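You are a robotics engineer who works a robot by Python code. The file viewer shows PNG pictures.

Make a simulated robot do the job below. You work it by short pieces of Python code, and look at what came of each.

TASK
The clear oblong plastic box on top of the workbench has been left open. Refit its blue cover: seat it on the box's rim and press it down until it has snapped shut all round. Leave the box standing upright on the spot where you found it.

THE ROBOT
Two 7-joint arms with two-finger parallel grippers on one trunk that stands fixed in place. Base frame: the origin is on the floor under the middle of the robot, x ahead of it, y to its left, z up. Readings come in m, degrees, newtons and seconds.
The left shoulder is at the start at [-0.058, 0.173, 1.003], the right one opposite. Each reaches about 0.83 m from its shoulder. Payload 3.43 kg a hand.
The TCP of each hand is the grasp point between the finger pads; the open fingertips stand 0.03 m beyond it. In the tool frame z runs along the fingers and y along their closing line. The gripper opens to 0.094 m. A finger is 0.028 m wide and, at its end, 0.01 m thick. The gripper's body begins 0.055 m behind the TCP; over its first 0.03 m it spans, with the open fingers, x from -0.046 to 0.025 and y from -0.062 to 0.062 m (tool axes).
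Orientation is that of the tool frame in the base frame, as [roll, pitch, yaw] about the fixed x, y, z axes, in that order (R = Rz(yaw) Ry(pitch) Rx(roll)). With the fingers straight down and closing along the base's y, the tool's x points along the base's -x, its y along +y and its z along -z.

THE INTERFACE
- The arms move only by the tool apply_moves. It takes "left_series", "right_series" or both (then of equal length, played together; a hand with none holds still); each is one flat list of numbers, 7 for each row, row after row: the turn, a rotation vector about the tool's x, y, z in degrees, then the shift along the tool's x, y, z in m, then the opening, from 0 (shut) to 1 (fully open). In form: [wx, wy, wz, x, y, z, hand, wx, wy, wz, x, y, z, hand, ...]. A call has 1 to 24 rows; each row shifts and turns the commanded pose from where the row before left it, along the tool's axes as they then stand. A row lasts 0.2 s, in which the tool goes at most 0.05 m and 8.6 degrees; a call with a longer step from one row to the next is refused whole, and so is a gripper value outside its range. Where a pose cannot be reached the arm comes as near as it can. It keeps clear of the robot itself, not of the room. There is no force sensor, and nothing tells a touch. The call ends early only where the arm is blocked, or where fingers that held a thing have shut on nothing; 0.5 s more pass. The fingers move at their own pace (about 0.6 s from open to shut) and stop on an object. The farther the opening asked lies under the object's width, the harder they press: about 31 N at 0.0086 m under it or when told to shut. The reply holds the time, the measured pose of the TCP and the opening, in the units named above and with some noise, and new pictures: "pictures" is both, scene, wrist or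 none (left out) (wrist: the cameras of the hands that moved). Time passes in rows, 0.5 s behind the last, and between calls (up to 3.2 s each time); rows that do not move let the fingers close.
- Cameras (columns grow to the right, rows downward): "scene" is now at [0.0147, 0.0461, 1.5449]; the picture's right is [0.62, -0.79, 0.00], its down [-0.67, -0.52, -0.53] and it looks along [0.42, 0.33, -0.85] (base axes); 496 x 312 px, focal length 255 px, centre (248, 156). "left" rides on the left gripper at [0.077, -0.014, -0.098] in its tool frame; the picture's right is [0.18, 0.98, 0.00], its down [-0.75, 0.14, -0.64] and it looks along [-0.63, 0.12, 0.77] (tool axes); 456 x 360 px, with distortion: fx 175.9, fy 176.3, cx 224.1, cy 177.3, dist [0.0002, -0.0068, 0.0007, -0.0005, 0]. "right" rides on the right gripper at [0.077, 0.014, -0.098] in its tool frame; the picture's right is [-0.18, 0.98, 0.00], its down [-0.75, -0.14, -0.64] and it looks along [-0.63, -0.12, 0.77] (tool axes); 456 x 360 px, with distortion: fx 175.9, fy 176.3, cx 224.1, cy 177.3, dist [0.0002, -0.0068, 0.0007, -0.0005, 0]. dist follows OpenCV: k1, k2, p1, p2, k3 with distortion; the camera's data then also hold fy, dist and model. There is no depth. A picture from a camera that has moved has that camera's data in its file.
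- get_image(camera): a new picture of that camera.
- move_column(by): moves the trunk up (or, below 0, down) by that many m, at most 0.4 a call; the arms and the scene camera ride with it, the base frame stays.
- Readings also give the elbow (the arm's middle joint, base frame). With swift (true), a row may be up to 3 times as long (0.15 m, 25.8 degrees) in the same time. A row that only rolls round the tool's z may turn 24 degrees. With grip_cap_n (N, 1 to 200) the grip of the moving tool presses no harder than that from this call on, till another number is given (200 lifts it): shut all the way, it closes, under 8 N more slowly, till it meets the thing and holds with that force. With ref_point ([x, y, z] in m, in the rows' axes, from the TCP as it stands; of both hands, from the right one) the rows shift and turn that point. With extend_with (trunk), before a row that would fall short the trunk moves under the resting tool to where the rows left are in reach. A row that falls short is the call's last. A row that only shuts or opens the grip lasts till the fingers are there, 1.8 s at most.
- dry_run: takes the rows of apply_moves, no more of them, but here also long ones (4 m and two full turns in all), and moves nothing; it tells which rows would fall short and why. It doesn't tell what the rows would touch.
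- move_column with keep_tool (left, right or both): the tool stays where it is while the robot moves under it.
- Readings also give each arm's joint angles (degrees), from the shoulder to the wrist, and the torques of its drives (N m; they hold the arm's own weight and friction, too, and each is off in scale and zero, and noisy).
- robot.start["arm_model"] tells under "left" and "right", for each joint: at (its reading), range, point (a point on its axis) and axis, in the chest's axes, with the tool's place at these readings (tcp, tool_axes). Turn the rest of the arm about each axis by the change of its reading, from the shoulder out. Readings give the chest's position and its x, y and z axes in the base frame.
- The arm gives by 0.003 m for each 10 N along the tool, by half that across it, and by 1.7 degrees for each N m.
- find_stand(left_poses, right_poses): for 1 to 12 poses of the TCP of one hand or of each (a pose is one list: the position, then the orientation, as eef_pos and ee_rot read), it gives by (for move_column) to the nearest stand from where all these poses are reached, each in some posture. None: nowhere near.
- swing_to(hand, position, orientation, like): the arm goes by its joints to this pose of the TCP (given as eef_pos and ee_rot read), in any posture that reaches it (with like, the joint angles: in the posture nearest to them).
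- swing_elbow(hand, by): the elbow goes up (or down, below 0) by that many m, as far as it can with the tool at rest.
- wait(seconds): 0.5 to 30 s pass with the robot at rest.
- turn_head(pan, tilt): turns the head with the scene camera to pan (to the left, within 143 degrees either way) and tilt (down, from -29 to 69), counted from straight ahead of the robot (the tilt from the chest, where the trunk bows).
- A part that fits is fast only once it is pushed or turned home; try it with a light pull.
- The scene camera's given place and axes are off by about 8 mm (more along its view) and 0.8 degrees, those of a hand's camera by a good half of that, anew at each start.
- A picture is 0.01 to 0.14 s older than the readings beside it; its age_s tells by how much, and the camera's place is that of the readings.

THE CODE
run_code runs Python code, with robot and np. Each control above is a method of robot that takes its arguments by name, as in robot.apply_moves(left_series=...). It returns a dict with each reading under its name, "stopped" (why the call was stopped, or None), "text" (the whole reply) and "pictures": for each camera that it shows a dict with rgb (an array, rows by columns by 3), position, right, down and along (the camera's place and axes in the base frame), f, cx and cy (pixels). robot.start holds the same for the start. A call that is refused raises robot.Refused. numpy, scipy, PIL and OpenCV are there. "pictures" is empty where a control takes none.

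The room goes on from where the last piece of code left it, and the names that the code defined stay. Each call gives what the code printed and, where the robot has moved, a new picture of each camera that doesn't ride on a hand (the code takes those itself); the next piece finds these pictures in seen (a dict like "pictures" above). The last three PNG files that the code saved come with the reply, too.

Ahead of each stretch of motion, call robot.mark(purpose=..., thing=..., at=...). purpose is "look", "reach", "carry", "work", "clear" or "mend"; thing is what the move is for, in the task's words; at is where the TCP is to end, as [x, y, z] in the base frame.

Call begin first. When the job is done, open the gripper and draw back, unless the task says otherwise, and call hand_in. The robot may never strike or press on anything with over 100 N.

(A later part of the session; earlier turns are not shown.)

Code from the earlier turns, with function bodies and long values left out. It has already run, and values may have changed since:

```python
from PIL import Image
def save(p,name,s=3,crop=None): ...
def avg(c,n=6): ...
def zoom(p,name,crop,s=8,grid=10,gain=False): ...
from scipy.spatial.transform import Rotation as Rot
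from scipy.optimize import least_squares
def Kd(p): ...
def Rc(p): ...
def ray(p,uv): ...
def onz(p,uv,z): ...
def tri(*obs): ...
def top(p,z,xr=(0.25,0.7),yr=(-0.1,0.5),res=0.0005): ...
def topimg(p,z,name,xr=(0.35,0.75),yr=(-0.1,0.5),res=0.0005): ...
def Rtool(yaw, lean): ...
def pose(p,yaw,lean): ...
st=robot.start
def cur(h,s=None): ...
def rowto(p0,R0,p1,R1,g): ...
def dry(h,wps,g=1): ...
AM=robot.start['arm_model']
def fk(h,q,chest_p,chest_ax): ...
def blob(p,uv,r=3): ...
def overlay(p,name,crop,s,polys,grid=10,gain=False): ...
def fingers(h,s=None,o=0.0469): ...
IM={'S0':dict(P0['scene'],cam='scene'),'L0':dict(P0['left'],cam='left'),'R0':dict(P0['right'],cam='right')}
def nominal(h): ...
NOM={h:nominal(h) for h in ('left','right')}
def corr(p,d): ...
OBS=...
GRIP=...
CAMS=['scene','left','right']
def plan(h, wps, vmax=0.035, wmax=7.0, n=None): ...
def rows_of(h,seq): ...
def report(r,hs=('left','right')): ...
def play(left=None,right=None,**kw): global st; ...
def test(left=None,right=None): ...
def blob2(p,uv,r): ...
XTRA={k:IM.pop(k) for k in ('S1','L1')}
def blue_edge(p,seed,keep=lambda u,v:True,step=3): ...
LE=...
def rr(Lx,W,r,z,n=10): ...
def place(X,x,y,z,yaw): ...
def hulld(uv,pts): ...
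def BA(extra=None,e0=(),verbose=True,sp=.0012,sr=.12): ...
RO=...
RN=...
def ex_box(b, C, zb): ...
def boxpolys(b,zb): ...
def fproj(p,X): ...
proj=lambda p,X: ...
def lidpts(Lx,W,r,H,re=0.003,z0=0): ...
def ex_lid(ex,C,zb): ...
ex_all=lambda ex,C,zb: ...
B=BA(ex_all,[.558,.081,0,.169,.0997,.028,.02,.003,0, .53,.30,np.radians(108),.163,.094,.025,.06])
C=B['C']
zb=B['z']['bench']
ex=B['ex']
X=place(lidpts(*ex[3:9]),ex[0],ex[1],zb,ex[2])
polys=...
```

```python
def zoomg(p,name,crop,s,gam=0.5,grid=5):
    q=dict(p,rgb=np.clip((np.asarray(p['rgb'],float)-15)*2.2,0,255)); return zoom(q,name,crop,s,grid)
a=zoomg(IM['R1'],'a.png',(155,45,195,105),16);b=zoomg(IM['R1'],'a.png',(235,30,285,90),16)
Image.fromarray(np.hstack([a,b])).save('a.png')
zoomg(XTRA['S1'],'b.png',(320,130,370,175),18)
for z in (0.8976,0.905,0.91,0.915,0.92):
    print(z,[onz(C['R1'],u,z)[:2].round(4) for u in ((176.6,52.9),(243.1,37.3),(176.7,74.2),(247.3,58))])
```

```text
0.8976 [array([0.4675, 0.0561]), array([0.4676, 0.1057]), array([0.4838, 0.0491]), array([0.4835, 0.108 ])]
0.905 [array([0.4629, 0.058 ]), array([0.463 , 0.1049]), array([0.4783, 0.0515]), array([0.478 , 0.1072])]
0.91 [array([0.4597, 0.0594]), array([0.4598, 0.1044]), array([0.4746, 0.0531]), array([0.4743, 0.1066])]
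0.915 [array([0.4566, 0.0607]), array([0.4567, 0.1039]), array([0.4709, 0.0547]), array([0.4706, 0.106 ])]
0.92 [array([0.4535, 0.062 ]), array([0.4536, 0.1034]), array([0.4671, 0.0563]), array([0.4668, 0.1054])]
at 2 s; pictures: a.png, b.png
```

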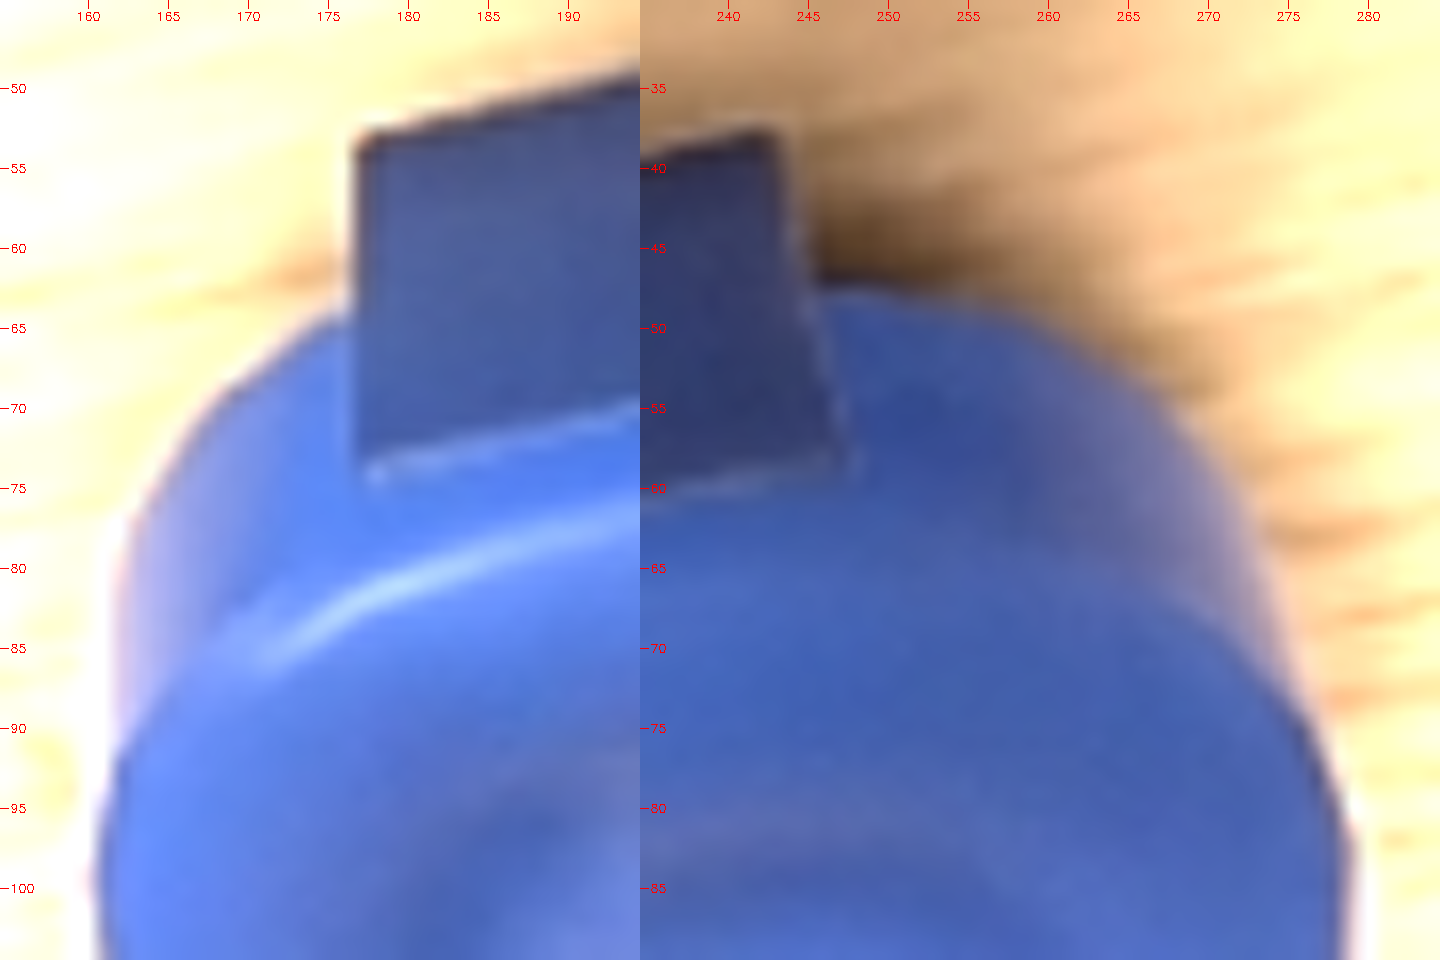

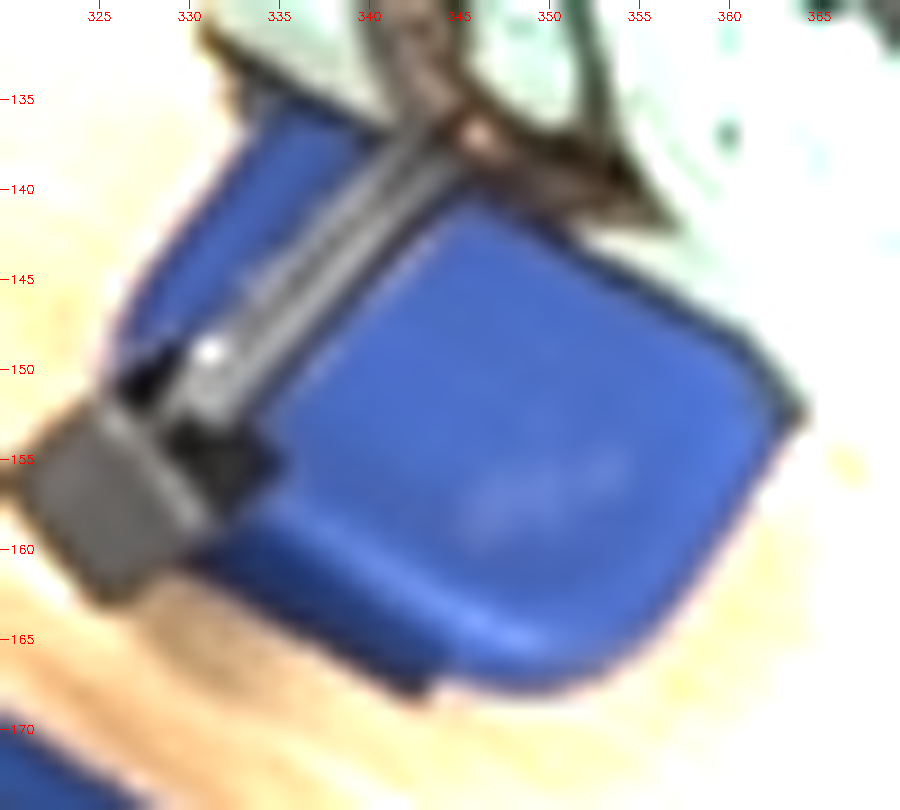

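```python
s1=plan('right',[([0.60,0.0805,0.978],Rtool(0,45),0.45),([0.636,0.0805,0.964],Rtool(0,47),0.42),([0.641,0.0805,0.9425],Rtool(0,47),0.42)],vmax=0.025)
t=test(right=s1);print(len(s1),t)
if 'every' in t:
    robot.mark(purpose='reach',thing='blue cover',at=[0.641,0.0805,0.9425])
    r=play(right=s1)
    XTRA['R2']=dict(avg('right',3),cam='right');XTRA['L2']=dict(avg('left',3),cam='left')
    p2=corr(XTRA['R2'],B['d']['right'])
    overlay(p2,'a.png',(0,0,456,260),3,polys,grid=20)
```

```text
8 every row is in reach
t 4.6 stopped None chest [-0.0863, 0.0002, 1.0076]
right [0.6408 0.0803 0.9436] [-179.8, 46.8, 180.0] open 0.0389 err mm [-0.2 -0.2  1.1] deg [-0.1  0.2 -0.1] 
  q [-29.6, 66.3, -2.1, 37.4, -54.6, 42.6, 49.8] tau [-8.74, -21.19, 1.17, -6.45, -0.59, -0.61, 0.23] elbow [0.2291, -0.0629, 1.105]
at 5 s; pictures: scene, a.png
```

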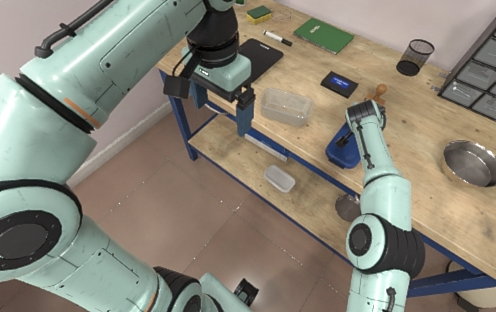

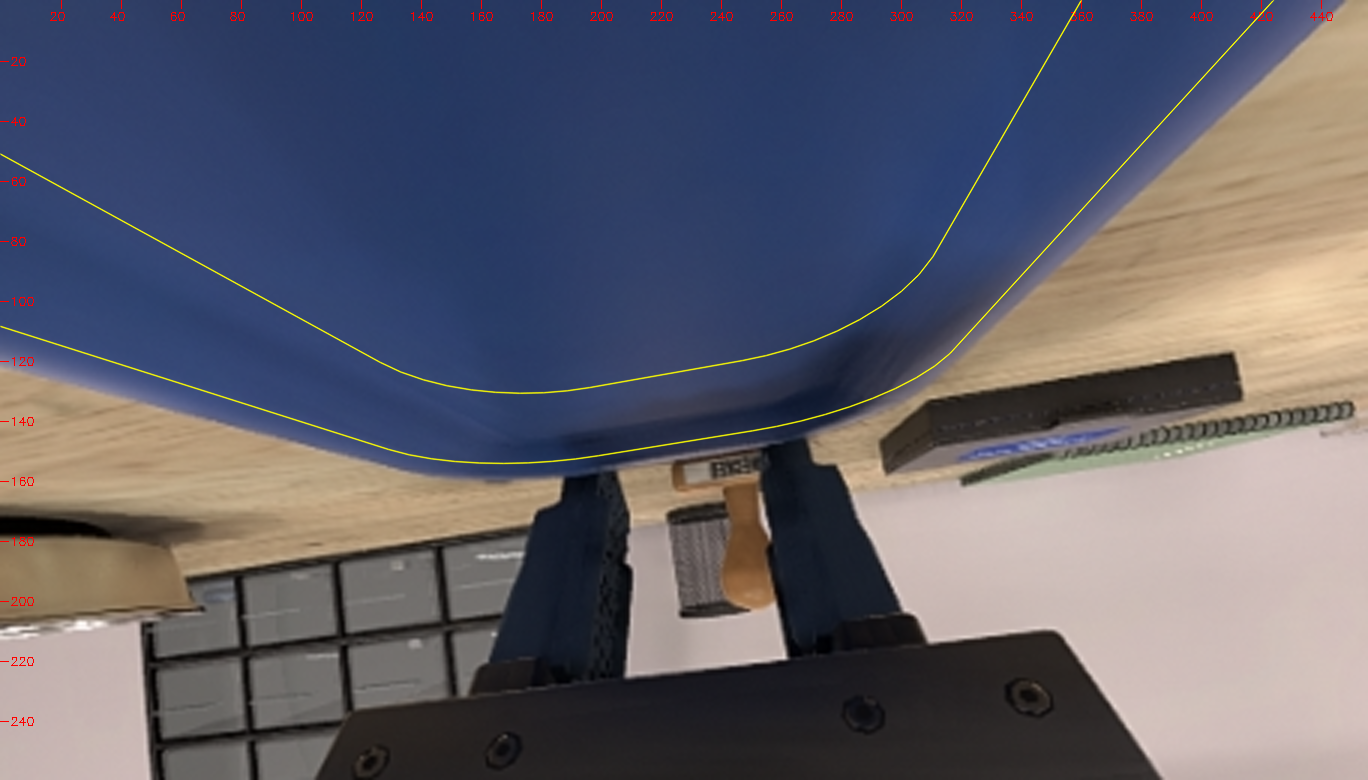

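```python
p,R=cur('right');print(R.inv().apply(XTRA['R2']['position']-p))
robot.mark(purpose='work',thing='blue cover',at=[0.579,0.0805,0.9425])
r=play(right=plan('right',[([0.579,0.0805,0.9425],Rtool(0,47),0.42)],vmax=0.011))
XTRA['R3']=dict(avg('right',3),cam='right');XTRA['S3']=dict(avg('scene'),cam='scene')
def cc(k):
    p=XTRA[k] if k in XTRA else IM[k]; return corr(p,B['d'][p['cam']])
pl=[(place(rr(ex[3],ex[4],ex[5],z),ex[0]-.056,ex[1],zb,ex[2]),(255,255,0)) for z in (ex[8],ex[6]-ex[7])]
overlay(cc('R3'),'a.png',(0,0,456,260),3,pl,grid=20);overlay(cc('S3'),'b.png',(290,120,380,200),10,pl);
```

```text
[ 0.07760748  0.01486197 -0.09686599]
t 6.4 stopped None chest [-0.0861, 0.0002, 1.0081]
right [0.579  0.0806 0.9431] [-179.9, 47.2, 179.8] open 0.0389 err mm [0.  0.1 0.6] deg [-0.1 -0.2 -0.3] 
  q [-37.2, 52.7, -10.4, 67.7, -65.6, 33.9, 72.1] tau [-7.89, -17.85, 1.56, -5.94, -0.45, -0.1, 0.18] elbow [0.1988, -0.0764, 1.1818]
at 6 s; pictures: scene, a.png, b.png
```

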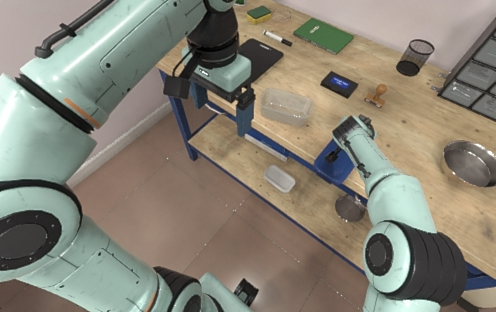

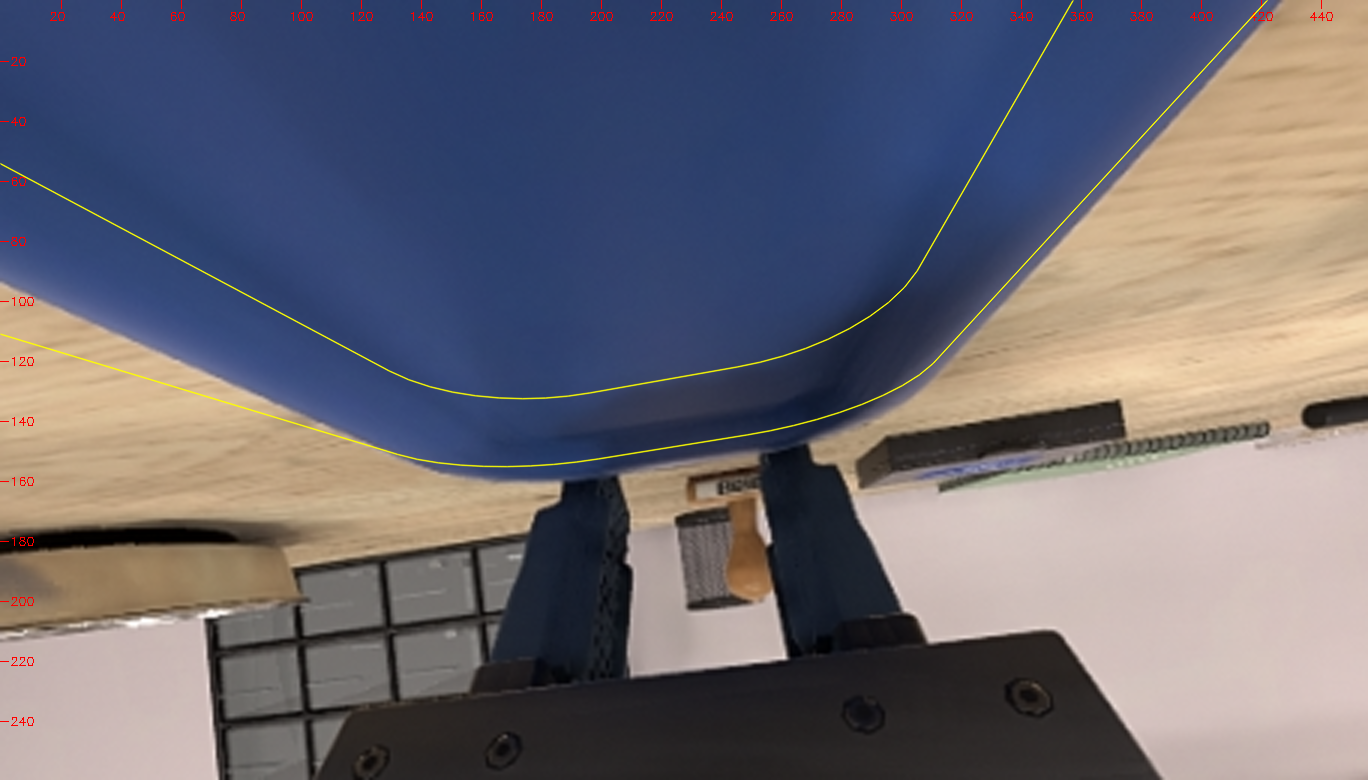

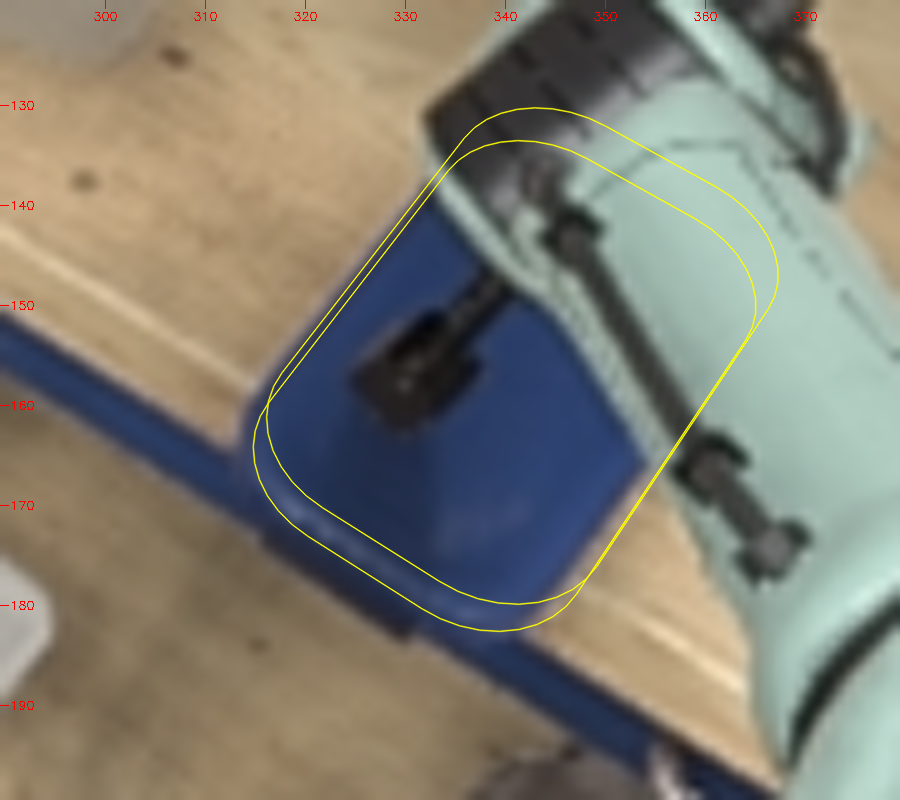

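```python
def Rp(psi,th,side): return Rtool(psi,90-th)*Rot.from_euler('z',90*side,degrees=True)
def dry2(h,wps):
    return robot.dry_run(**{h+'_series':rows_of(h,[(np.array(p,float),R,1) for p,R in wps])})['text']
bx=np.array([.5302,.3019]);u=np.array([np.cos(np.radians(-72.1)),np.sin(np.radians(-72.1))])
for side in (1,-1):
    for dl in (0,10,20):
        d0=np.array([np.cos(np.radians(dl)),np.sin(np.radians(dl)),0]);d1=np.array([np.cos(np.radians(dl-72)),np.sin(np.radians(dl-72)),0])
        g=np.array([.41,.084,.901])-.015*d0
        e=np.r_[bx-.084*u,.982]-.015*d1
        print(side,dl,dry2('left',[(g-.05*d0,Rp(dl,0,side)),(g,Rp(dl,-3,side)),(g+[0,.03,.1],Rp(dl-10,0,side)),(e+[0,0,.03],Rp(dl-72,3,side)),(e,Rp(dl-72,9,side))]))
```

```text
1 0 left hand would fall short: row 1, 2, 3, 4, 5 (row 1: joint 4 at its end (1 is at the shoulder); short by 0.146 m and 47.0 degrees; the last pose is in reach with the trunk moved by 0.05 m; with extend_with the robot looks for a place from which the rows are in reach)
1 10 left hand would fall short: row 1, 3, 4, 5 (row 1: joint 4 at its end (1 is at the shoulder); short by 0.113 m and 34.0 degrees; another posture of the arm reaches the last pose; with extend_with the robot looks for a place from which the rows are in reach)
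1 20 left hand would fall short: row 3, 4, 5 (row 3: the arm would meet the other arm; short by 0.035 m and 3.0 degrees; another posture of the arm reaches the last pose; with extend_with the robot looks for a place from which the rows are in reach)
-1 0 left hand would fall short: row 1, 2, 3, 4, 5 (row 1: joint 4 at its end (1 is at the shoulder); short by 0.152 m and 49.0 degrees; the last pose is in reach with the trunk moved by 0.05 m; with extend_with the robot looks for a place from which the rows are in reach)
-1 10 left hand would fall short: row 1, 2, 3, 4 (row 1: joint 4 at its end (1 is at the shoulder); short by 0.166 m and 55.0 degrees; another posture of the arm reaches the last pose; with extend_with the robot looks for a place from which the rows are in reach)
-1 20 left hand would fall short: row 1, 2, 3, 4 (row 1: joint 4 at its end (1 is at the shoulder); short by 0.176 m and 60.0 degrees; another posture of the arm reaches the last pose; with extend_with the robot looks for a place from which the rows are in reach)
at 6 s; pictures: scene
```

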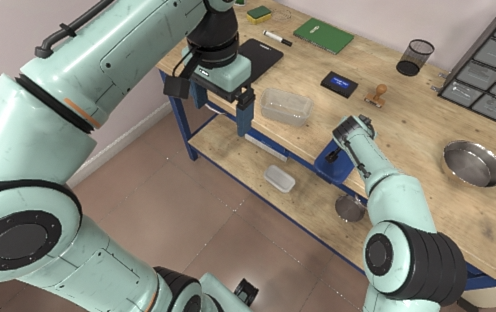

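```python
def rod(a,t):
    K=np.array([[0,-a[2],a[1]],[a[2],0,-a[0]],[-a[1],a[0],0]]); return np.eye(3)+np.sin(t)*K+(1-np.cos(t))*K@K
def fk(h,q,chest_p=None,chest_ax=None):
    chest_p=st['chest position'] if chest_p is None else chest_p; chest_ax=st['chest axes'] if chest_ax is None else chest_ax
    m=AM[h]; pts=np.array(m['point']); ax=np.array(m['axis']); R=np.eye(3); t=np.zeros(3); J=[]
    for i in range(7):
        a=R@ax[i]; a/=np.linalg.norm(a); p=R@pts[i]+t; J.append((p,a))
        Ri=rod(a,np.radians(q[i]-m['at'][i])); R=Ri@R; t=Ri@(t-p)+p
    Cx=np.array(chest_ax).T; cp=np.array(chest_p)
    return Cx@(R@np.array(m['tcp'])+t)+cp,Cx@R@np.array(m['tool_axes']).T,[(Cx@p+cp,Cx@a) for p,a in J]
def jac(p,J): return np.array([np.r_[np.cross(a,p-o),a] for o,a in J]).T
def ik(h,p,R,q0,it=60,cp=None):
    lim=np.array(AM[h]['range']); q=np.array(q0,float); Rm=R.as_matrix()
    for _ in range(it):
        x,T,J=fk(h,q,cp); e=np.r_[p-x,.25*Rot.from_matrix(Rm@T.T).as_rotvec()]
        if np.linalg.norm(e)<2e-4: return q,J
        A=jac(x,J); A[3:]*=.25
        dq=np.degrees(A.T@np.linalg.solve(A@A.T+1e-4*np.eye(6),e)); dq*=min(1,25/abs(dq).max())
        q=np.clip(q+dq,lim[:,0],lim[:,1])
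    return None,None
rng=np.random.default_rng(0)
def sols(h,p,R,n=40,show=5):
    lim=np.array(AM[h]['range']); out=[]
    for _ in range(n):
        q,J=ik(h,np.array(p),R,rng.uniform(lim[:,0],lim[:,1])*.7)
        if q is not None: out.append((np.minimum(q-lim[:,0],lim[:,1]-q).min(),q,J[3][0]))
    out.sort(key=lambda x:-x[0]); keep=[]
    for o in out:
        if all(abs(o[1]-k[1]).max()>25 for k in keep): keep.append(o)
    for m,q,e in keep[:show]: print('   m',round(m),q.round(),'elb',e.round(2))
    return keep
for dl in (10,25):
    d0=np.array([np.cos(np.radians(dl)),np.sin(np.radians(dl)),0]);d1=np.array([np.cos(np.radians(dl-72)),np.sin(np.radians(dl-72)),0])
    g=np.array([.41,.084,.901])-.015*d0; e=np.r_[bx-.084*u,.982]-.015*d1
    print(dl,'pre');sols('left',g-.03*d0,Rp(dl,-3,1),show=8)
    print(dl,'place');sols('left',e,Rp(dl-72,8,1),show=8)
```

```text
10 pre
   m 7 [111. -68. 134. 140.  48. -83. -68.] elb [ 0.1  -0.05  1.17]
   m 7 [ -42.   53.  -19.  140.   39. -103.  -89.] elb [0.19 0.06 1.19]
   m 7 [ 109.  -70.  132.  140. -131.   81.  114.] elb [ 0.1  -0.07  1.16]
   m 7 [-94. 110. -70. 140.  44. -44. -29.] elb [-0.04 -0.15  0.99]
   m 7 [ -34.   51.  -12.  140. -144.  107.   85.] elb [0.2  0.09 1.18]
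   m 7 [  44.   99.   66.  140.  -37. -106.  165.] elb [0.17 0.34 0.84]
10 place
   m 26 [  48.   54.   33.   39. -138.  -88.  -15.] elb [0.15 0.41 1.06]
   m 22 [ 56.  78. 115.  39. 142. -87.  11.] elb [0.14 0.43 0.97]
   m 19 [  38.   52.   -0.   38. -112.  -96.  -20.] elb [0.17 0.39 1.07]
   m 13 [ 37.  52.  -4.  38.  71.  97. 159.] elb [0.18 0.39 1.07]
   m 9 [ 27.  55. -34.  38.  96. 106. 158.] elb [0.2  0.37 1.07]
   m 8 [  26.   55.  -37.   38.  -82. -107.  -22.] elb [0.2  0.36 1.07]
   m 8 [  52.   82.  132.   38.  -55.   92. -164.] elb [0.15 0.42 0.96]
   m 2 [-127.  -58. -130.   38.   27.   85.  170.] elb [0.15 0.42 1.05]
25 pre
   m 18 [-75.  71. -45. 129.  72. -71. -82.] elb [ 0.08 -0.08  1.16]
   m 18 [-94. 100. -67. 129.  80. -35. -71.] elb [-0.04 -0.15  1.04]
   m 18 [ -52.   57.  -21.  129. -117.   95.   88.] elb [0.16 0.02 1.19]
   m 18 [ -93.   99.  -66.  129. -100.   36.  108.] elb [-0.04 -0.15  1.05]
   m 9 [108. -69. 138. 129.  71. -74. -84.] elb [ 0.09 -0.07  1.17]
   m 0 [ -25.   55.    6.  129. -130.  115.   74.] elb [0.22 0.11 1.16]
   m 0 [  36.  113.   73.  129.  -50. -115.  153.] elb [0.17 0.26 0.79]
   m 0 [ -25.   55.    7.  129.   50. -115. -106.] elb [0.22 0.11 1.16]
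25 place
   m 40 [  56.   41.   32.   69. -124.  -67.  -28.] elb [0.11 0.42 1.13]
   m 35 [  36.   37.   -3.   69. -102.  -80.  -34.] elb [0.15 0.38 1.15]
   m 25 [ 22.  40. -30.  69. -88. -90. -35.] elb [0.17 0.35 1.15]
   m 24 [ 21.  40. -32.  69.  93.  91. 145.] elb [0.18 0.34 1.15]
   m 20 [  67.   87.  124.   69.  -52.   65. -152.] elb [0.08 0.45 0.92]
   m 17 [-111.  -50. -120.   69. -147.  -58.  -17.] elb [0.08 0.45 1.09]
   m 13 [  10.   48.  -56.   69.  -71. -102.  -33.] elb [0.21 0.31 1.13]
   m 11 [  9.  49. -59.  69. 112. 104. 148.] elb [0.21 0.31 1.13]
at 6 s; pictures: none, as the robot has not moved
```

```python
s=plan('right',[([0.581,0.0805,0.972],Rtool(0,47),0.42),([0.55,0.04,0.995],Rtool(32,48),0.42),([0.51,-0.005,1.0],Rtool(68,48),0.42)])
t=test(right=s);print(len(s),t)
if 'every' in t:
    robot.mark(purpose='clear',thing='blue cover',at=[0.51,-0.005,1.0])
    r=play(right=s)
    XTRA['R4']=dict(avg('right'),cam='right');XTRA['S4']=dict(avg('scene'),cam='scene');XTRA['L4']=dict(avg('left'),cam='left')
    p,R=cur('right');print(R.inv().apply(XTRA['R4']['position']-p))
    overlay(cc('R4'),'a.png',(0,0,456,260),3,pl,grid=20);overlay(cc('S4'),'b.png',(290,110,400,220),9,pl);
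```

```text
12 every row is in reach
t 9.3 stopped None chest [-0.0861, 0.0002, 1.0081]
right [ 0.5105 -0.0058  1.0008] [-180.0, 47.9, -112.0] open 0.0389 err mm [ 0.5 -0.8  0.8] deg [-0.1  0.  -0. ] 
  q [23.1, 45.8, 61.2, 77.3, -30.0, 45.8, -43.2] tau [-6.25, -16.06, 7.37, -4.04, 0.38, -0.57, 0.14] elbow [0.2032, -0.3069, 1.1469]
[ 0.07713373  0.01433532 -0.0965525 ]
at 9 s; pictures: scene, a.png, b.png
```

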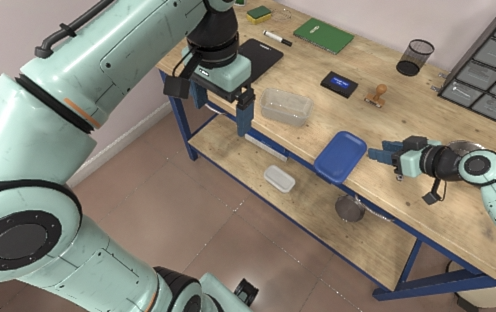

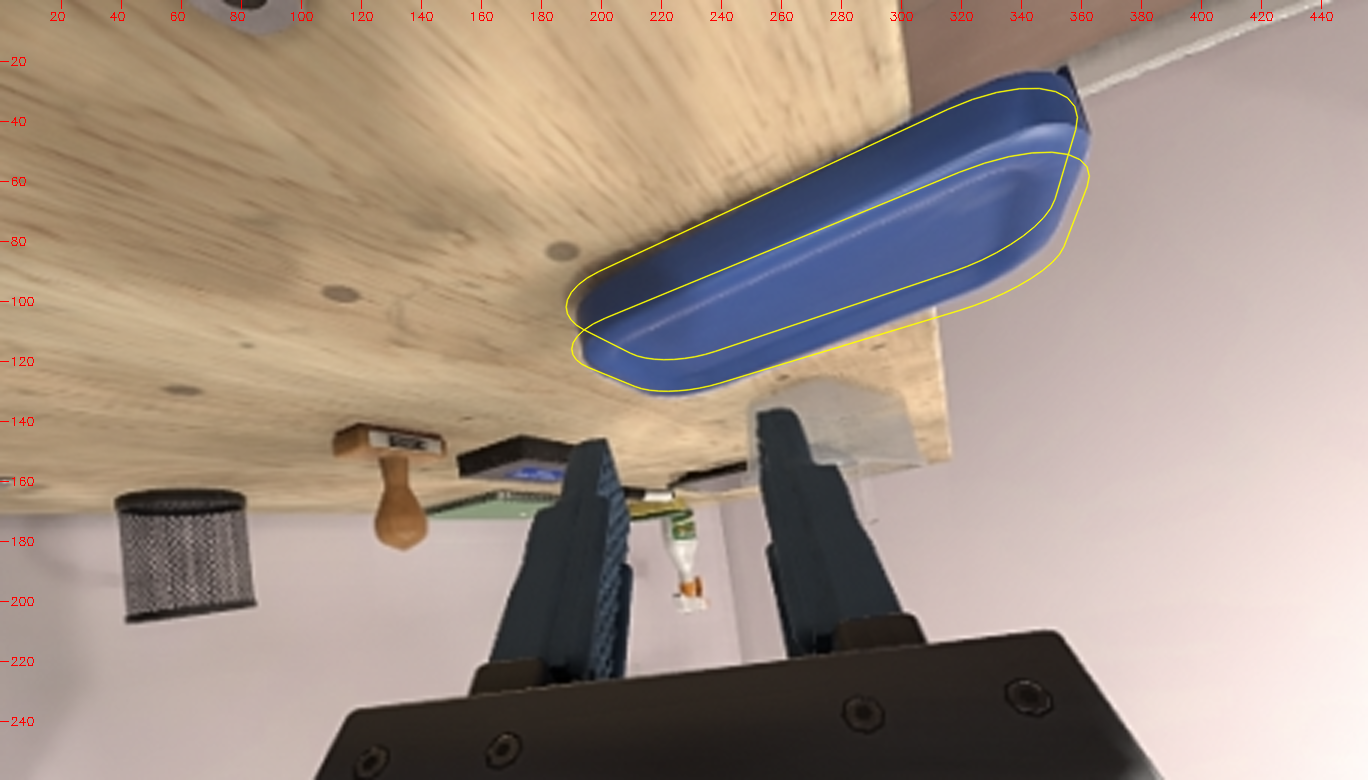

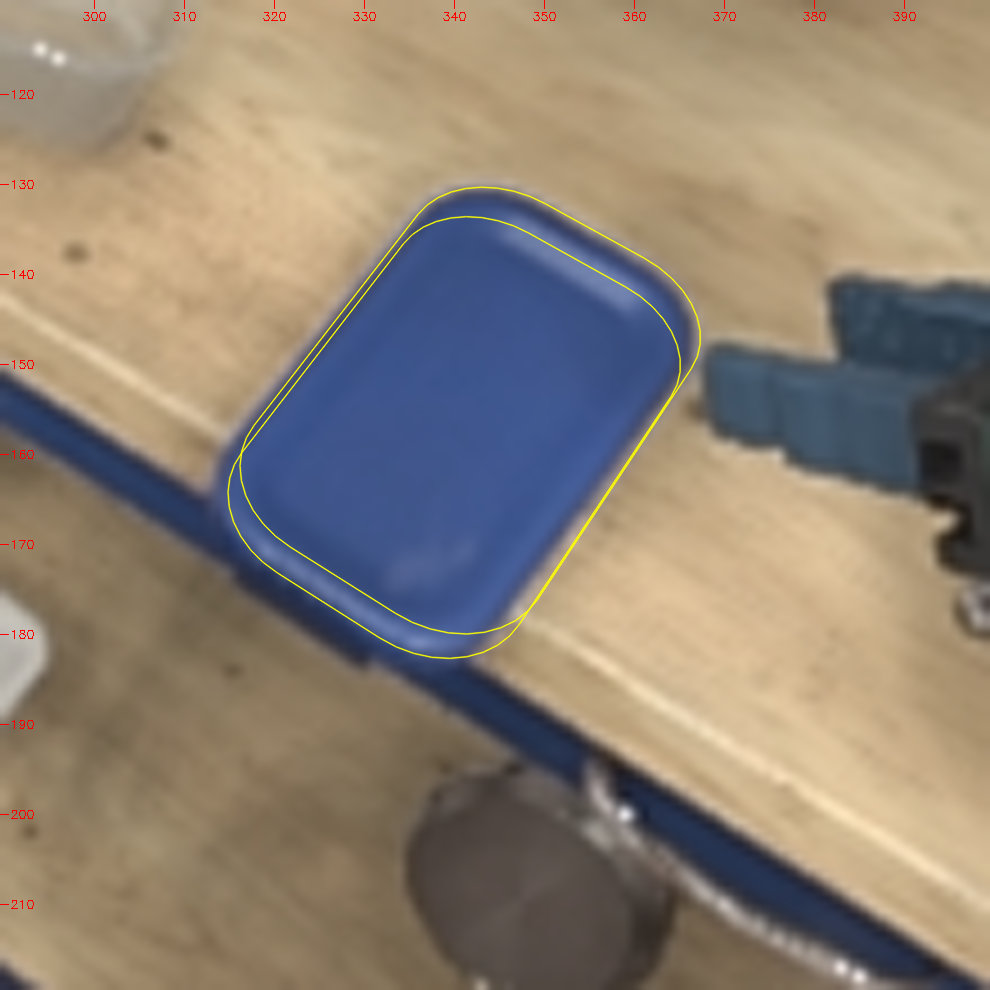

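```python
IM['R4']=XTRA.pop('R4');IM['S4']=XTRA.pop('S4')
def addknots(k,names,rad=None,show=True):
    c=cc(k)
    for n in names:
        uv=fproj(c,B['X'][n])[0]; d=np.linalg.norm(B['X'][n]-c['position'])
        o=blob2(IM[k],uv,rad or 4); o=blob2(IM[k],o,rad or 3); OBS[n][1][k]=o
        if show: print(k,n,uv.round(1),np.array(o))
OBS['k9']=('bench',{'R4':blob2(IM['R4'],(186,82),7),'R0':(243.6,198.6)});OBS['k9'][1]['R4']=(187,83.3)
OBS['k10']=('bench',{'R4':blob2(IM['R4'],(113,97),9),'R0':(235.2,217.0)})
OBS['k8'][1]['R4']=blob2(IM['R4'],(60,129),8)
print(OBS['k10'],OBS['k8'])
addknots('R4',['k1','k2']);addknots('S4',['k1','k2','s2','s4','s5','s6','s1','k6'])
LE2={'R4':blue_edge(IM['R4'],(280,90),lambda u,v:not(u>349 and v<46) and not(u>300 and v>46),4),'S4':blue_edge(IM['S4'],(340,155),lambda u,v:313<u<368 and v<180 and v<158+(u-313)*.6,3)}
LE2['R4']=np.vstack([LE2['R4'],[(310,31.3),(330,24.7),(345,23),(362,52),(356.5,67),(348,82),(330,95),(315,101)]])
def T6(X,t): return Rot.from_euler('xyz',t[3:6]).apply(X)+t[:3]
def ex_lid2(t,sh,C,E): 
    X=T6(lidpts(*sh),t); return np.concatenate([hulld(fproj(C[k],X),E[k])/.7 for k in E])
ex_all=lambda ex,C,zb:np.r_[ex_lid(ex[:9],C,zb),ex_box(ex[9:16],C,zb),ex_lid2(ex[16:22],ex[3:9],C,LE2)]
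t0=np.array([.493,.083,.892,0,-.06,-.02]);X=T6(lidpts(*ex[3:9]),t0)
for k in LE2:
    dd=hulld(fproj(cc(k),X),LE2[k]);print(k,dd.round(1));LE2[k]=LE2[k][abs(dd)<6]
B=BA(ex_all,np.r_[ex[:16],t0]);C=B['C'];zb=B['z']['bench'];ex=B['ex']
def lidpolys(t,sh=None):
    sh=ex[3:9] if sh is None else sh
    return [(T6(rr(sh[0],sh[1],sh[2],z),t),(255,255,0)) for z in (sh[5],sh[3]-sh[4])]+[(T6(np.array([[s*sh[0]/2,-.025,.02],[s*sh[0]/2,-.025,0],[s*sh[0]/2,.025,0],[s*sh[0]/2,.025,.02]]),t),(0,255,0)) for s in (1,-1)]
overlay(C['R4'],'a.png',(170,0,380,180),6,lidpolys(ex[16:22])+boxpolys(ex[9:16],zb),grid=20)
print('flap',T6(np.array([[-ex[3]/2,0,0],[-ex[3]/2,0,ex[6]]]),ex[16:22]))
print('edge',[onz(C['R4'],u_,zb).round(4) for u_ in ((299.7,2),(303,32),(312,105),(316.5,150))])
print('handle',tri((C['R0'],(205,153.5)),(C['R1'],(70,9)),(C['S0'],(372,211))))
print('brush',tri((C['R0'],(346.5,124.5)),(C['L0'],(261.5,150.7)),(C['S0'],(244.3,137))),tri((C['L0'],(218.3,145)),(C['S0'],(285.5,161.5))))
```

```text
('bench', {'R4': (np.float64(113.23), np.float64(97.57)), 'R0': (235.2, 217.0)}) ('bench', {'R1': (np.float64(197.96), np.float64(183.26)), 'S0': (np.float64(403.63), np.float64(121.09)), 'R4': (np.float64(60.4), np.float64(129.73))})
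R4 k1 [292.  114.2] [290.72 112.91]
R4 k2 [260.1 124.4] [257.56 119.4 ]
S4 k1 [297.9 137.7] [297.9  137.61]
S4 k2 [306.9 125.2] [304.62 124.34]
S4 s2 [238.5 153.5] [237.34 151.81]
S4 s4 [256.2 151.8] [258.25 148.9 ]
S4 s5 [260.1 185.4] [260.25 185.32]
S4 s6 [346.6 236.3] [346.68 236.25]
S4 s1 [209.8 148.9] [210.35 148.78]
S4 k6 [407.2 203.4] [407.54 203.46]
R4 [-6.3 -6.1 -5.8 -5.8 -5.4 -5.3 -5.2 -5.1 -4.9 -4.9 -4.9 -4.1 -4.7 -4.7 -4.4 -4.3 -4.5 -4.3 -3.8 -4.2 -4.2 -4.2 -3.8 -2.7 -2.2 -2.  -2.1 -1.9  0.9  1.   1.2
  1.4  2.4  2.6  2.4  2.5  2.4  2.6  2.3  2.1  2.1  1.8  1.7  1.5  1.4  1.3  1.3  1.1  1.1  1.   1.   0.9  0.9  1.1  1.   0.9  0.9  0.7 -0.9 -3.8 -5.8 -2.5
 -2.  -0.2  1.6  1.7]
S4 [-0.4 -0.1 -0.1 -0.2  0.1  0.1  0.2  0.3  0.9  1.2  1.3  1.2  1.2  1.1  1.2  1.   0.7  0.6  0.1 -0.3 -0.1  0.  -0.1 -0.2  0.   0.1  0.2  0.3]
rms 0.9335655893877689 max 12.409815417894217 {'bench': np.float64(0.8991541751018675), 'shelf': np.float64(0.24075373176153392), 'floor': 0} sd 0.0014 g [ 0.0132 -0.0134  0.0284  0.022  -0.0625  0.0396  0.0217]
scene [ 2.3  4.4 19.8] [ 0.18  0.08 -0.67] sd [2.1 2.2 2.9] [0.17 0.16 0.18]
left [ 1.9 -2.3  5.2] [-0.81  0.45 -0.02] sd [0.4 0.9 0.9] [0.19 0.15 0.13]
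right [-4.5 -3.4  1. ] [-0.29  0.33  0.2 ] sd [0.3 0.8 0.8] [0.16 0.14 0.11]
S0 [-0.6  0.2 -0.2] [ 0.02 -0.08 -0.01] []
L0 [ 0.7  0.5 -0.1] [ 0.05 -0.07 -0.01] []
R0 [0.5 1.  0. ] [-0.02  0.03  0.08] []
R1 [-0.3  0.6 -0.4] [0.01 0.08 0.07] []
R4 [-1.7 -3.4  0.9] [ 0.34  0.19 -0.07] [('k2', 4.5)]
S4 [ 0.6 -0.3 -0.2] [-0.02  0.06  0.03] [('s2', 1.3), ('s4', 2.8), ('k2', 2.1)]
extra [ 0.553   0.0816 -0.0029  0.1679  0.0967  0.0299  0.026   0.0013  0.0077  0.5308  0.3025  1.8797  0.1606  0.0916  0.0256  0.0606  0.4938  0.083   0.8961
  0.0059 -0.0661 -0.0531] 
sd [0.0014 0.001  0.0043 0.0016 0.0007 0.0012 0.0009 0.0013 0.0011 0.0016 0.0015 0.0134 0.0013 0.0013 0.0024 0.0008 0.0011 0.0012 0.0016 0.0139 0.0058 0.011 ]
flap [[0.41013684 0.08746272 0.89059638]
 [0.40841388 0.08740058 0.91652631]]
edge [array([0.4478, 0.0041, 0.8992]), array([0.4481, 0.0318, 0.8992]), array([0.4478, 0.2069, 0.8992]), array([0.4501, 0.9597, 0.8992])]
handle (array([ 0.4797, -0.0754,  0.7715]), [array([-1.5, -0.8]), array([1.4, 6.3]), array([-2.2, -0.5])])
brush (array([0.7583, 0.6526, 0.2482]), [array([-0. , -0.4]), array([0. , 0.1]), array([ 0.2, -0.1])]) (array([0.7591, 0.3481, 0.2653]), [array([-0. ,  0.1]), array([-0.1,  0.1])])
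at 9 s; pictures: a.png
```

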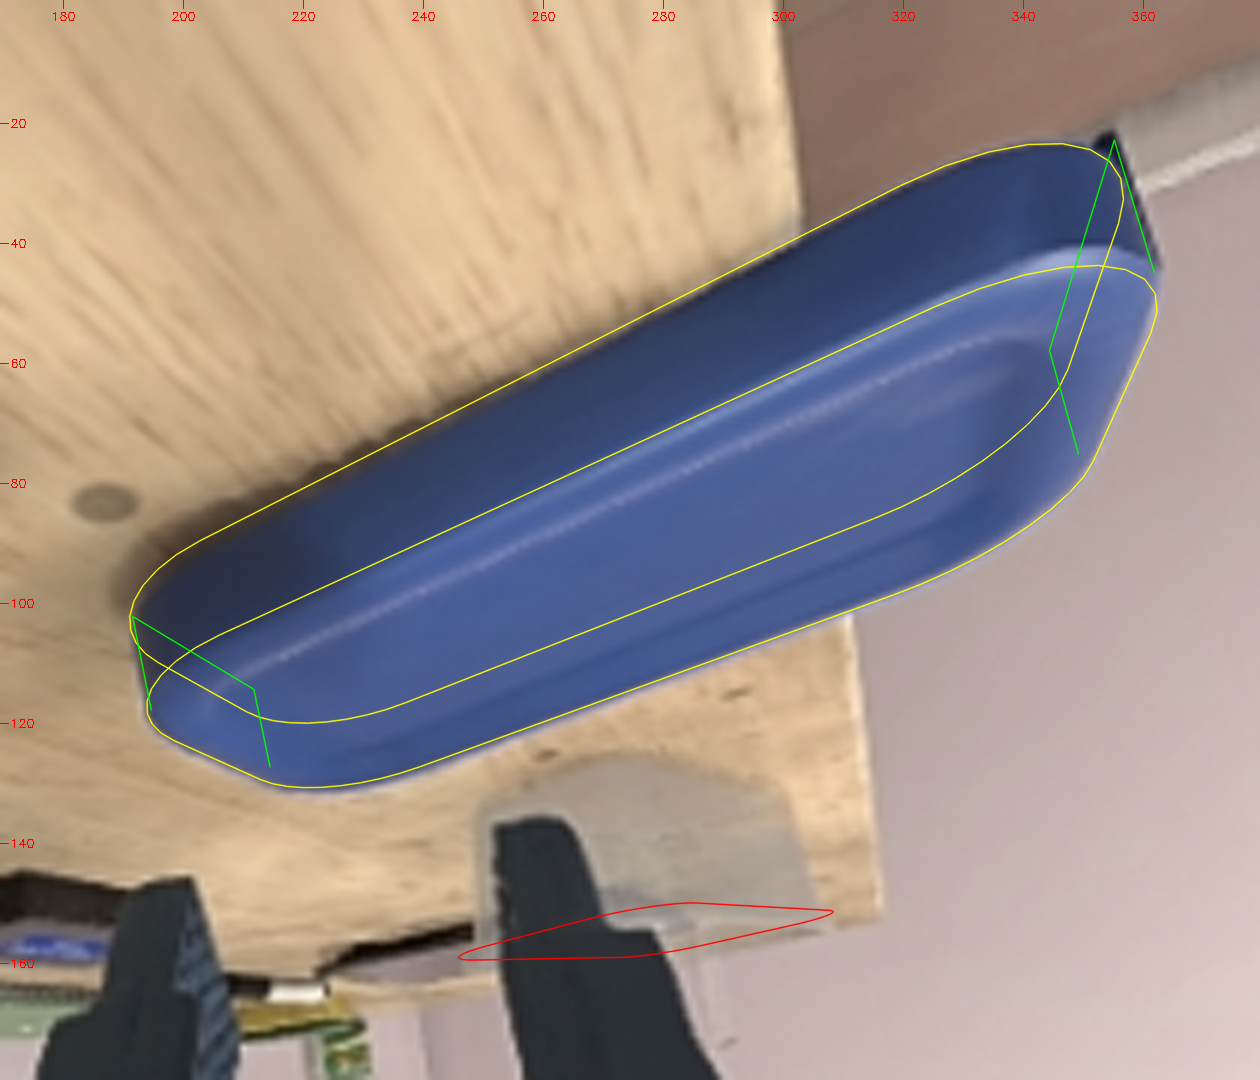

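```python
OBS['k1'][1]['R4']=(292.2,115);OBS['k2'][1]['R4']=(260.3,125.4)
def addknots(k,names,r=3):
    c=cc(k)
    for n in names:
        uv=fproj(c,B['X'][n])[0]; o,a,sg=blob(IM[k],uv,r)
        ok=np.linalg.norm(o-uv)<3 and a>8
        if ok: OBS[n][1][k]=tuple(o)
        else: OBS[n][1].pop(k,None)
        print(k,n,uv.round(1),o,a,sg,ok)
addknots('S4',['k1','k2','s2','s4','s5','s6','s1','k6'])
B=BA(ex_all,ex);C=B['C'];zb=B['z']['bench'];ex=B['ex']
fl=T6(np.array([[-ex[3]/2,0,0],[-ex[3]/2,0,ex[6]]]),ex[16:22]);print(fl)
Rg=Rp(10,-3.5,-1);zt=Rg.apply([0,0,1])
G=fl.mean(0)+(0.013-0.029)*zt; PRE=G-0.033*zt
print(G,PRE)
ks=sols('left',PRE,Rg,60,10)
q0=np.array(st['left_joint angles'])
q1,J=ik('left',PRE,Rg,[44,99,66,140,-37,-106,-15]);print(q1,J[3][0])
for t in np.linspace(0,1,11):
    p,T,J=fk('left',q0+(q1-q0)*t);print(round(t,1),(p+T[:,2]*.03).round(3),T[:,2].round(2),J[3][0].round(2))
```

```text
S4 k1 [297.8 137.6] [297.94 137.67] 58.2 0.82 True
S4 k2 [306.8 124.8] [306.85 125.12] 58.7 0.83 True
S4 s2 [238.3 152.9] [238.54 153.51] 59.5 0.59 True
S4 s4 [256.5 151.3] [256.21 151.74] 48.0 0.67 True
S4 s5 [260.2 185.2] [260.08 185.36] 53.7 0.64 True
S4 s6 [346.7 236.2] [346.45 236.3 ] 42.0 0.77 True
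S4 s1 [210.  148.7] [209.89 148.78] 36.8 0.75 True
S4 k6 [407.4 203.4] [407.49 203.61] 71.5 1.55 True
rms 0.5123392055694498 max 5.075693030223444 {'bench': np.float64(0.8994223532324156), 'shelf': np.float64(0.24450451536604004), 'floor': 0} sd 0.0013 g [ 0.0133 -0.0133  0.0285  0.0219 -0.0627  0.0395  0.0217]
scene [ 1.9  3.7 19.2] [ 0.08  0.05 -0.64] sd [2.  2.1 2.8] [0.16 0.15 0.17]
left [ 1.8 -1.8  5.2] [-0.59  0.46 -0.02] sd [0.4 0.8 0.8] [0.18 0.15 0.12]
right [-4.5 -2.8  0.9] [0.02 0.32 0.07] sd [0.3 0.8 0.8] [0.14 0.13 0.1 ]
S0 [ 0.  -0.2 -0. ] [-0.   -0.01  0.02] []
L0 [0.9 0.2 0.3] [ 0.01 -0.06  0.  ] []
R0 [0.5 0.5 0.7] [-0.01 -0.04  0.04] []
R1 [-1.   0.4 -0.2] [0.02 0.04 0.03] []
R4 [-0.5 -1.1 -0.4] [ 0.03  0.06 -0.03] []
S4 [ 0.   0.1 -0.2] [-0.  0.  0.] []
extra [ 0.5517  0.0813 -0.0031  0.1674  0.0968  0.0299  0.0252  0.0009  0.0073  0.5295  0.3019  1.8817  0.1607  0.0908  0.0259  0.0602  0.4949  0.0836  0.8941
 -0.005  -0.0693 -0.0523] 
sd [0.0014 0.0009 0.0043 0.0015 0.0006 0.0012 0.0009 0.0013 0.0011 0.0016 0.0014 0.0139 0.0014 0.0013 0.0024 0.0008 0.0011 0.0011 0.0015 0.0137 0.0055 0.0108]
[[0.41152085 0.08792734 0.88828224]
 [0.40978654 0.08814403 0.9133921 ]]
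[0.39492616 0.0852625  0.8998604 ] [0.36248812 0.0795428  0.89784579]
   m 7 [108. -74. 130. 140.  50. -79. 117.] elb [ 0.09 -0.08  1.15]
   m 7 [ -36.   53.  -14.  140.   36. -108.   88.] elb [0.2  0.08 1.18]
   m 7 [-75.  77. -52. 140.  51. -76. 120.] elb [ 0.07 -0.09  1.14]
   m 7 [-93. 110. -69. 140.  46. -45. 151.] elb [-0.04 -0.15  0.99]
   m 7 [ -77.   80.  -54.  140. -129.   73.  -58.] elb [ 0.06 -0.1   1.13]
   m 7 [ -93.  110.  -69.  140. -134.   45.  -30.] elb [-0.04 -0.15  0.99]
   m 6 [  43.   95.   63.  140.  -36. -109.  -10.] elb [0.18 0.34 0.86]
   m 4 [ 103.  -80.  126.  140. -129.   73.  -57.] elb [ 0.06 -0.1   1.13]
   m 1 [ 53. 117.  71. 140. 134.  92. 150.] elb [0.11 0.31 0.76]
[  45.18312095   99.24043567   64.78189247  140.08194642  -38.06877411 -105.99677392  -14.10051786] [0.16767742 0.33991054 0.83849336]
0.0 [0.234 0.279 1.17 ] [-0. -0. -1.] [-0.05  0.26  1.32]
0.1 [0.33  0.259 1.082] [ 0.1  -0.03 -0.99] [0.01 0.28 1.3 ]
0.2 [0.4   0.217 0.991] [ 0.2  -0.14 -0.97] [0.06 0.3  1.28]
0.3 [0.442 0.157 0.91 ] [ 0.3  -0.3  -0.91] [0.11 0.31 1.24]
0.4 [0.46  0.086 0.853] [ 0.39 -0.48 -0.79] [0.15 0.33 1.2 ]
0.5 [0.461 0.018 0.827] [ 0.49 -0.64 -0.6 ] [0.18 0.35 1.14]
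0.6 [ 0.453 -0.034  0.833] [ 0.6  -0.72 -0.35] [0.2  0.36 1.08]
0.7 [ 0.445 -0.054  0.86 ] [ 0.73 -0.67 -0.1 ] [0.21 0.36 1.02]
0.8 [ 0.436 -0.037  0.892] [ 0.87 -0.48  0.09] [0.2  0.36 0.96]
0.9 [0.422 0.014 0.91 ] [ 0.97 -0.18  0.16] [0.19 0.35 0.9 ]
1.0 [0.392 0.085 0.9  ] [0.98 0.17 0.06] [0.17 0.34 0.84]
at 9 s; pictures: none, as the robot has not moved
```

```python
Rlid=Rot.from_euler('xyz',ex[19:22]); 
def hand_for(lidp,lidR,rel=None):
    # rel: cover pose in the tool frame
    pr,Rr=rel if rel else (Rg.inv().apply(ex[16:19]-G),Rg.inv()*Rlid)
    R=lidR*Rr.inv(); return np.array(lidp)-R.apply(pr),R
PL,RPL=hand_for([.5295+.001,.3019-.004,.962],Rot.from_euler('xyz',[0,10,-72.2],degrees=True));print(PL,RPL.apply([0,0,1]))
PU,RPU=hand_for([.5295+.001,.3019-.004,.99],Rot.from_euler('xyz',[0,5,-72.2],degrees=True))
tail=[(PRE+[0,0,.05],Rg),(PRE,Rg),(G,Rg),(G+[0,0,.04],Rg),([.43,.2,1.01],Rp(-15,0,-1)),(PU,RPU),(PL,RPL)]
for mid in ([([.40,.22,1.08],Rp(-20,20,-1))],[([.42,.25,1.1],Rp(-40,0,-1))],[([.42,.25,1.1],Rp(0,0,-1))],[([.38,.12,1.05],Rp(-50,0,-1)),([.42,.1,1.0],Rp(-10,-10,-1))],[([.35,.2,1.1],Rp(-60,20,-1)),([.42,.1,1.0],Rp(-30,-20,-1))],[([.42,.2,1.12],Rp(-30,-20,-1))],[]):
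    print(len(mid),dry2('left',mid+tail))
```

```text
[0.49786354 0.3877993  0.99171817] [ 0.50685048 -0.84419428 -0.17446664]
1 left hand would fall short: row 2, 3 (row 2: joint 4 at its end (1 is at the shoulder); short by 0.104 m and 20.0 degrees; another posture of the arm reaches the last pose; with extend_with the robot looks for a place from which the rows are in reach)
1 left hand would fall short: row 2, 3, 4, 5, 6 (row 2: joint 4, 5 at its end (1 is at the shoulder); short by 0.1 m and 22.0 degrees; another posture of the arm reaches the last pose; with extend_with the robot looks for a place from which the rows are in reach)
1 every row is in reach
2 left hand would fall short: row 3, 4, 6, 7, 8 (row 3: joint 5, 7 at its end (1 is at the shoulder); short by 0.026 m and 7.0 degrees; another posture of the arm reaches the last pose; with extend_with the robot looks for a place from which the rows are in reach)
2 left hand would fall short: row 3, 4, 6, 7, 8 (row 3: joint 5, 6, 7 at its end (1 is at the shoulder); short by 0.006 m and 4.0 degrees; another posture of the arm reaches the last pose; with extend_with the robot looks for a place from which the rows are in reach)
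1 left hand would fall short: row 2, 3, 4, 5 (row 2: joint 4 at its end (1 is at the shoulder); short by 0.093 m and 18.0 degrees; another posture of the arm reaches the last pose; with extend_with the robot looks for a place from which the rows are in reach)
0 left hand would fall short: row 1, 2, 3, 4, 5 (row 1: joint 4 at its end (1 is at the shoulder); short by 0.136 m and 51.0 degrees; another posture of the arm reaches the last pose; with extend_with the robot looks for a place from which the rows are in reach)
at 9 s; pictures: scene
```

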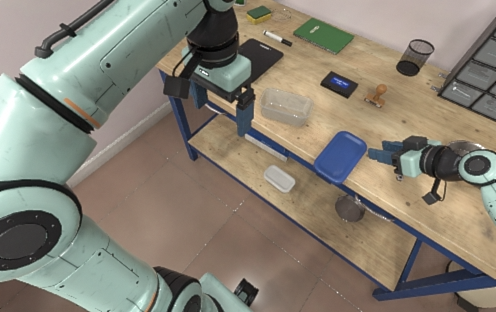

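```python
for mp in ([.42,.25,1.1],[.42,.2,1.05],[.42,.22,1.1],[.45,.25,1.08],[.45,.2,1.05],[.4,.25,1.1],[.42,.15,1.02]):
    for psi in (0,10):
        print(mp,psi,dry2('left',[(mp,Rp(psi,0,-1))]+tail)[:110])
s=plan('left',[([.42,.25,1.1],Rp(0,0,-1),.7),(PRE+[0,0,.05],Rg,.55),(PRE,Rg,.55)],vmax=.045,wmax=8.2)
print(len(s),test(left=s))
```

```text
[0.42, 0.25, 1.1] 0 every row is in reach
[0.42, 0.25, 1.1] 10 every row is in reach
[0.42, 0.2, 1.05] 0 every row is in reach
[0.42, 0.2, 1.05] 10 every row is in reach
[0.42, 0.22, 1.1] 0 every row is in reach
[0.42, 0.22, 1.1] 10 every row is in reach
[0.45, 0.25, 1.08] 0 every row is in reach
[0.45, 0.25, 1.08] 10 every row is in reach
[0.45, 0.2, 1.05] 0 every row is in reach
[0.45, 0.2, 1.05] 10 every row is in reach
[0.4, 0.25, 1.1] 0 left hand would fall short: row 2, 3, 4, 5 (row 2: joint 4 at its end (1 is at the shoulder); short by 0.15 m 
[0.4, 0.25, 1.1] 10 left hand would fall short: row 2 (row 2: joint 4 at its end (1 is at the shoulder); short by 0.128 m and 2.0 
[0.42, 0.15, 1.02] 0 every row is in reach
[0.42, 0.15, 1.02] 10 every row is in reach
22 left hand would fall short: row 17, 18, 19, 20, 21, 22 (row 17: joint 5 at its end (1 is at the shoulder); short by 0.042 m and 2.0 degrees; another posture of the arm reaches the last pose; with extend_with the robot looks for a place from which the rows are in reach)
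at 9 s; pictures: scene
```

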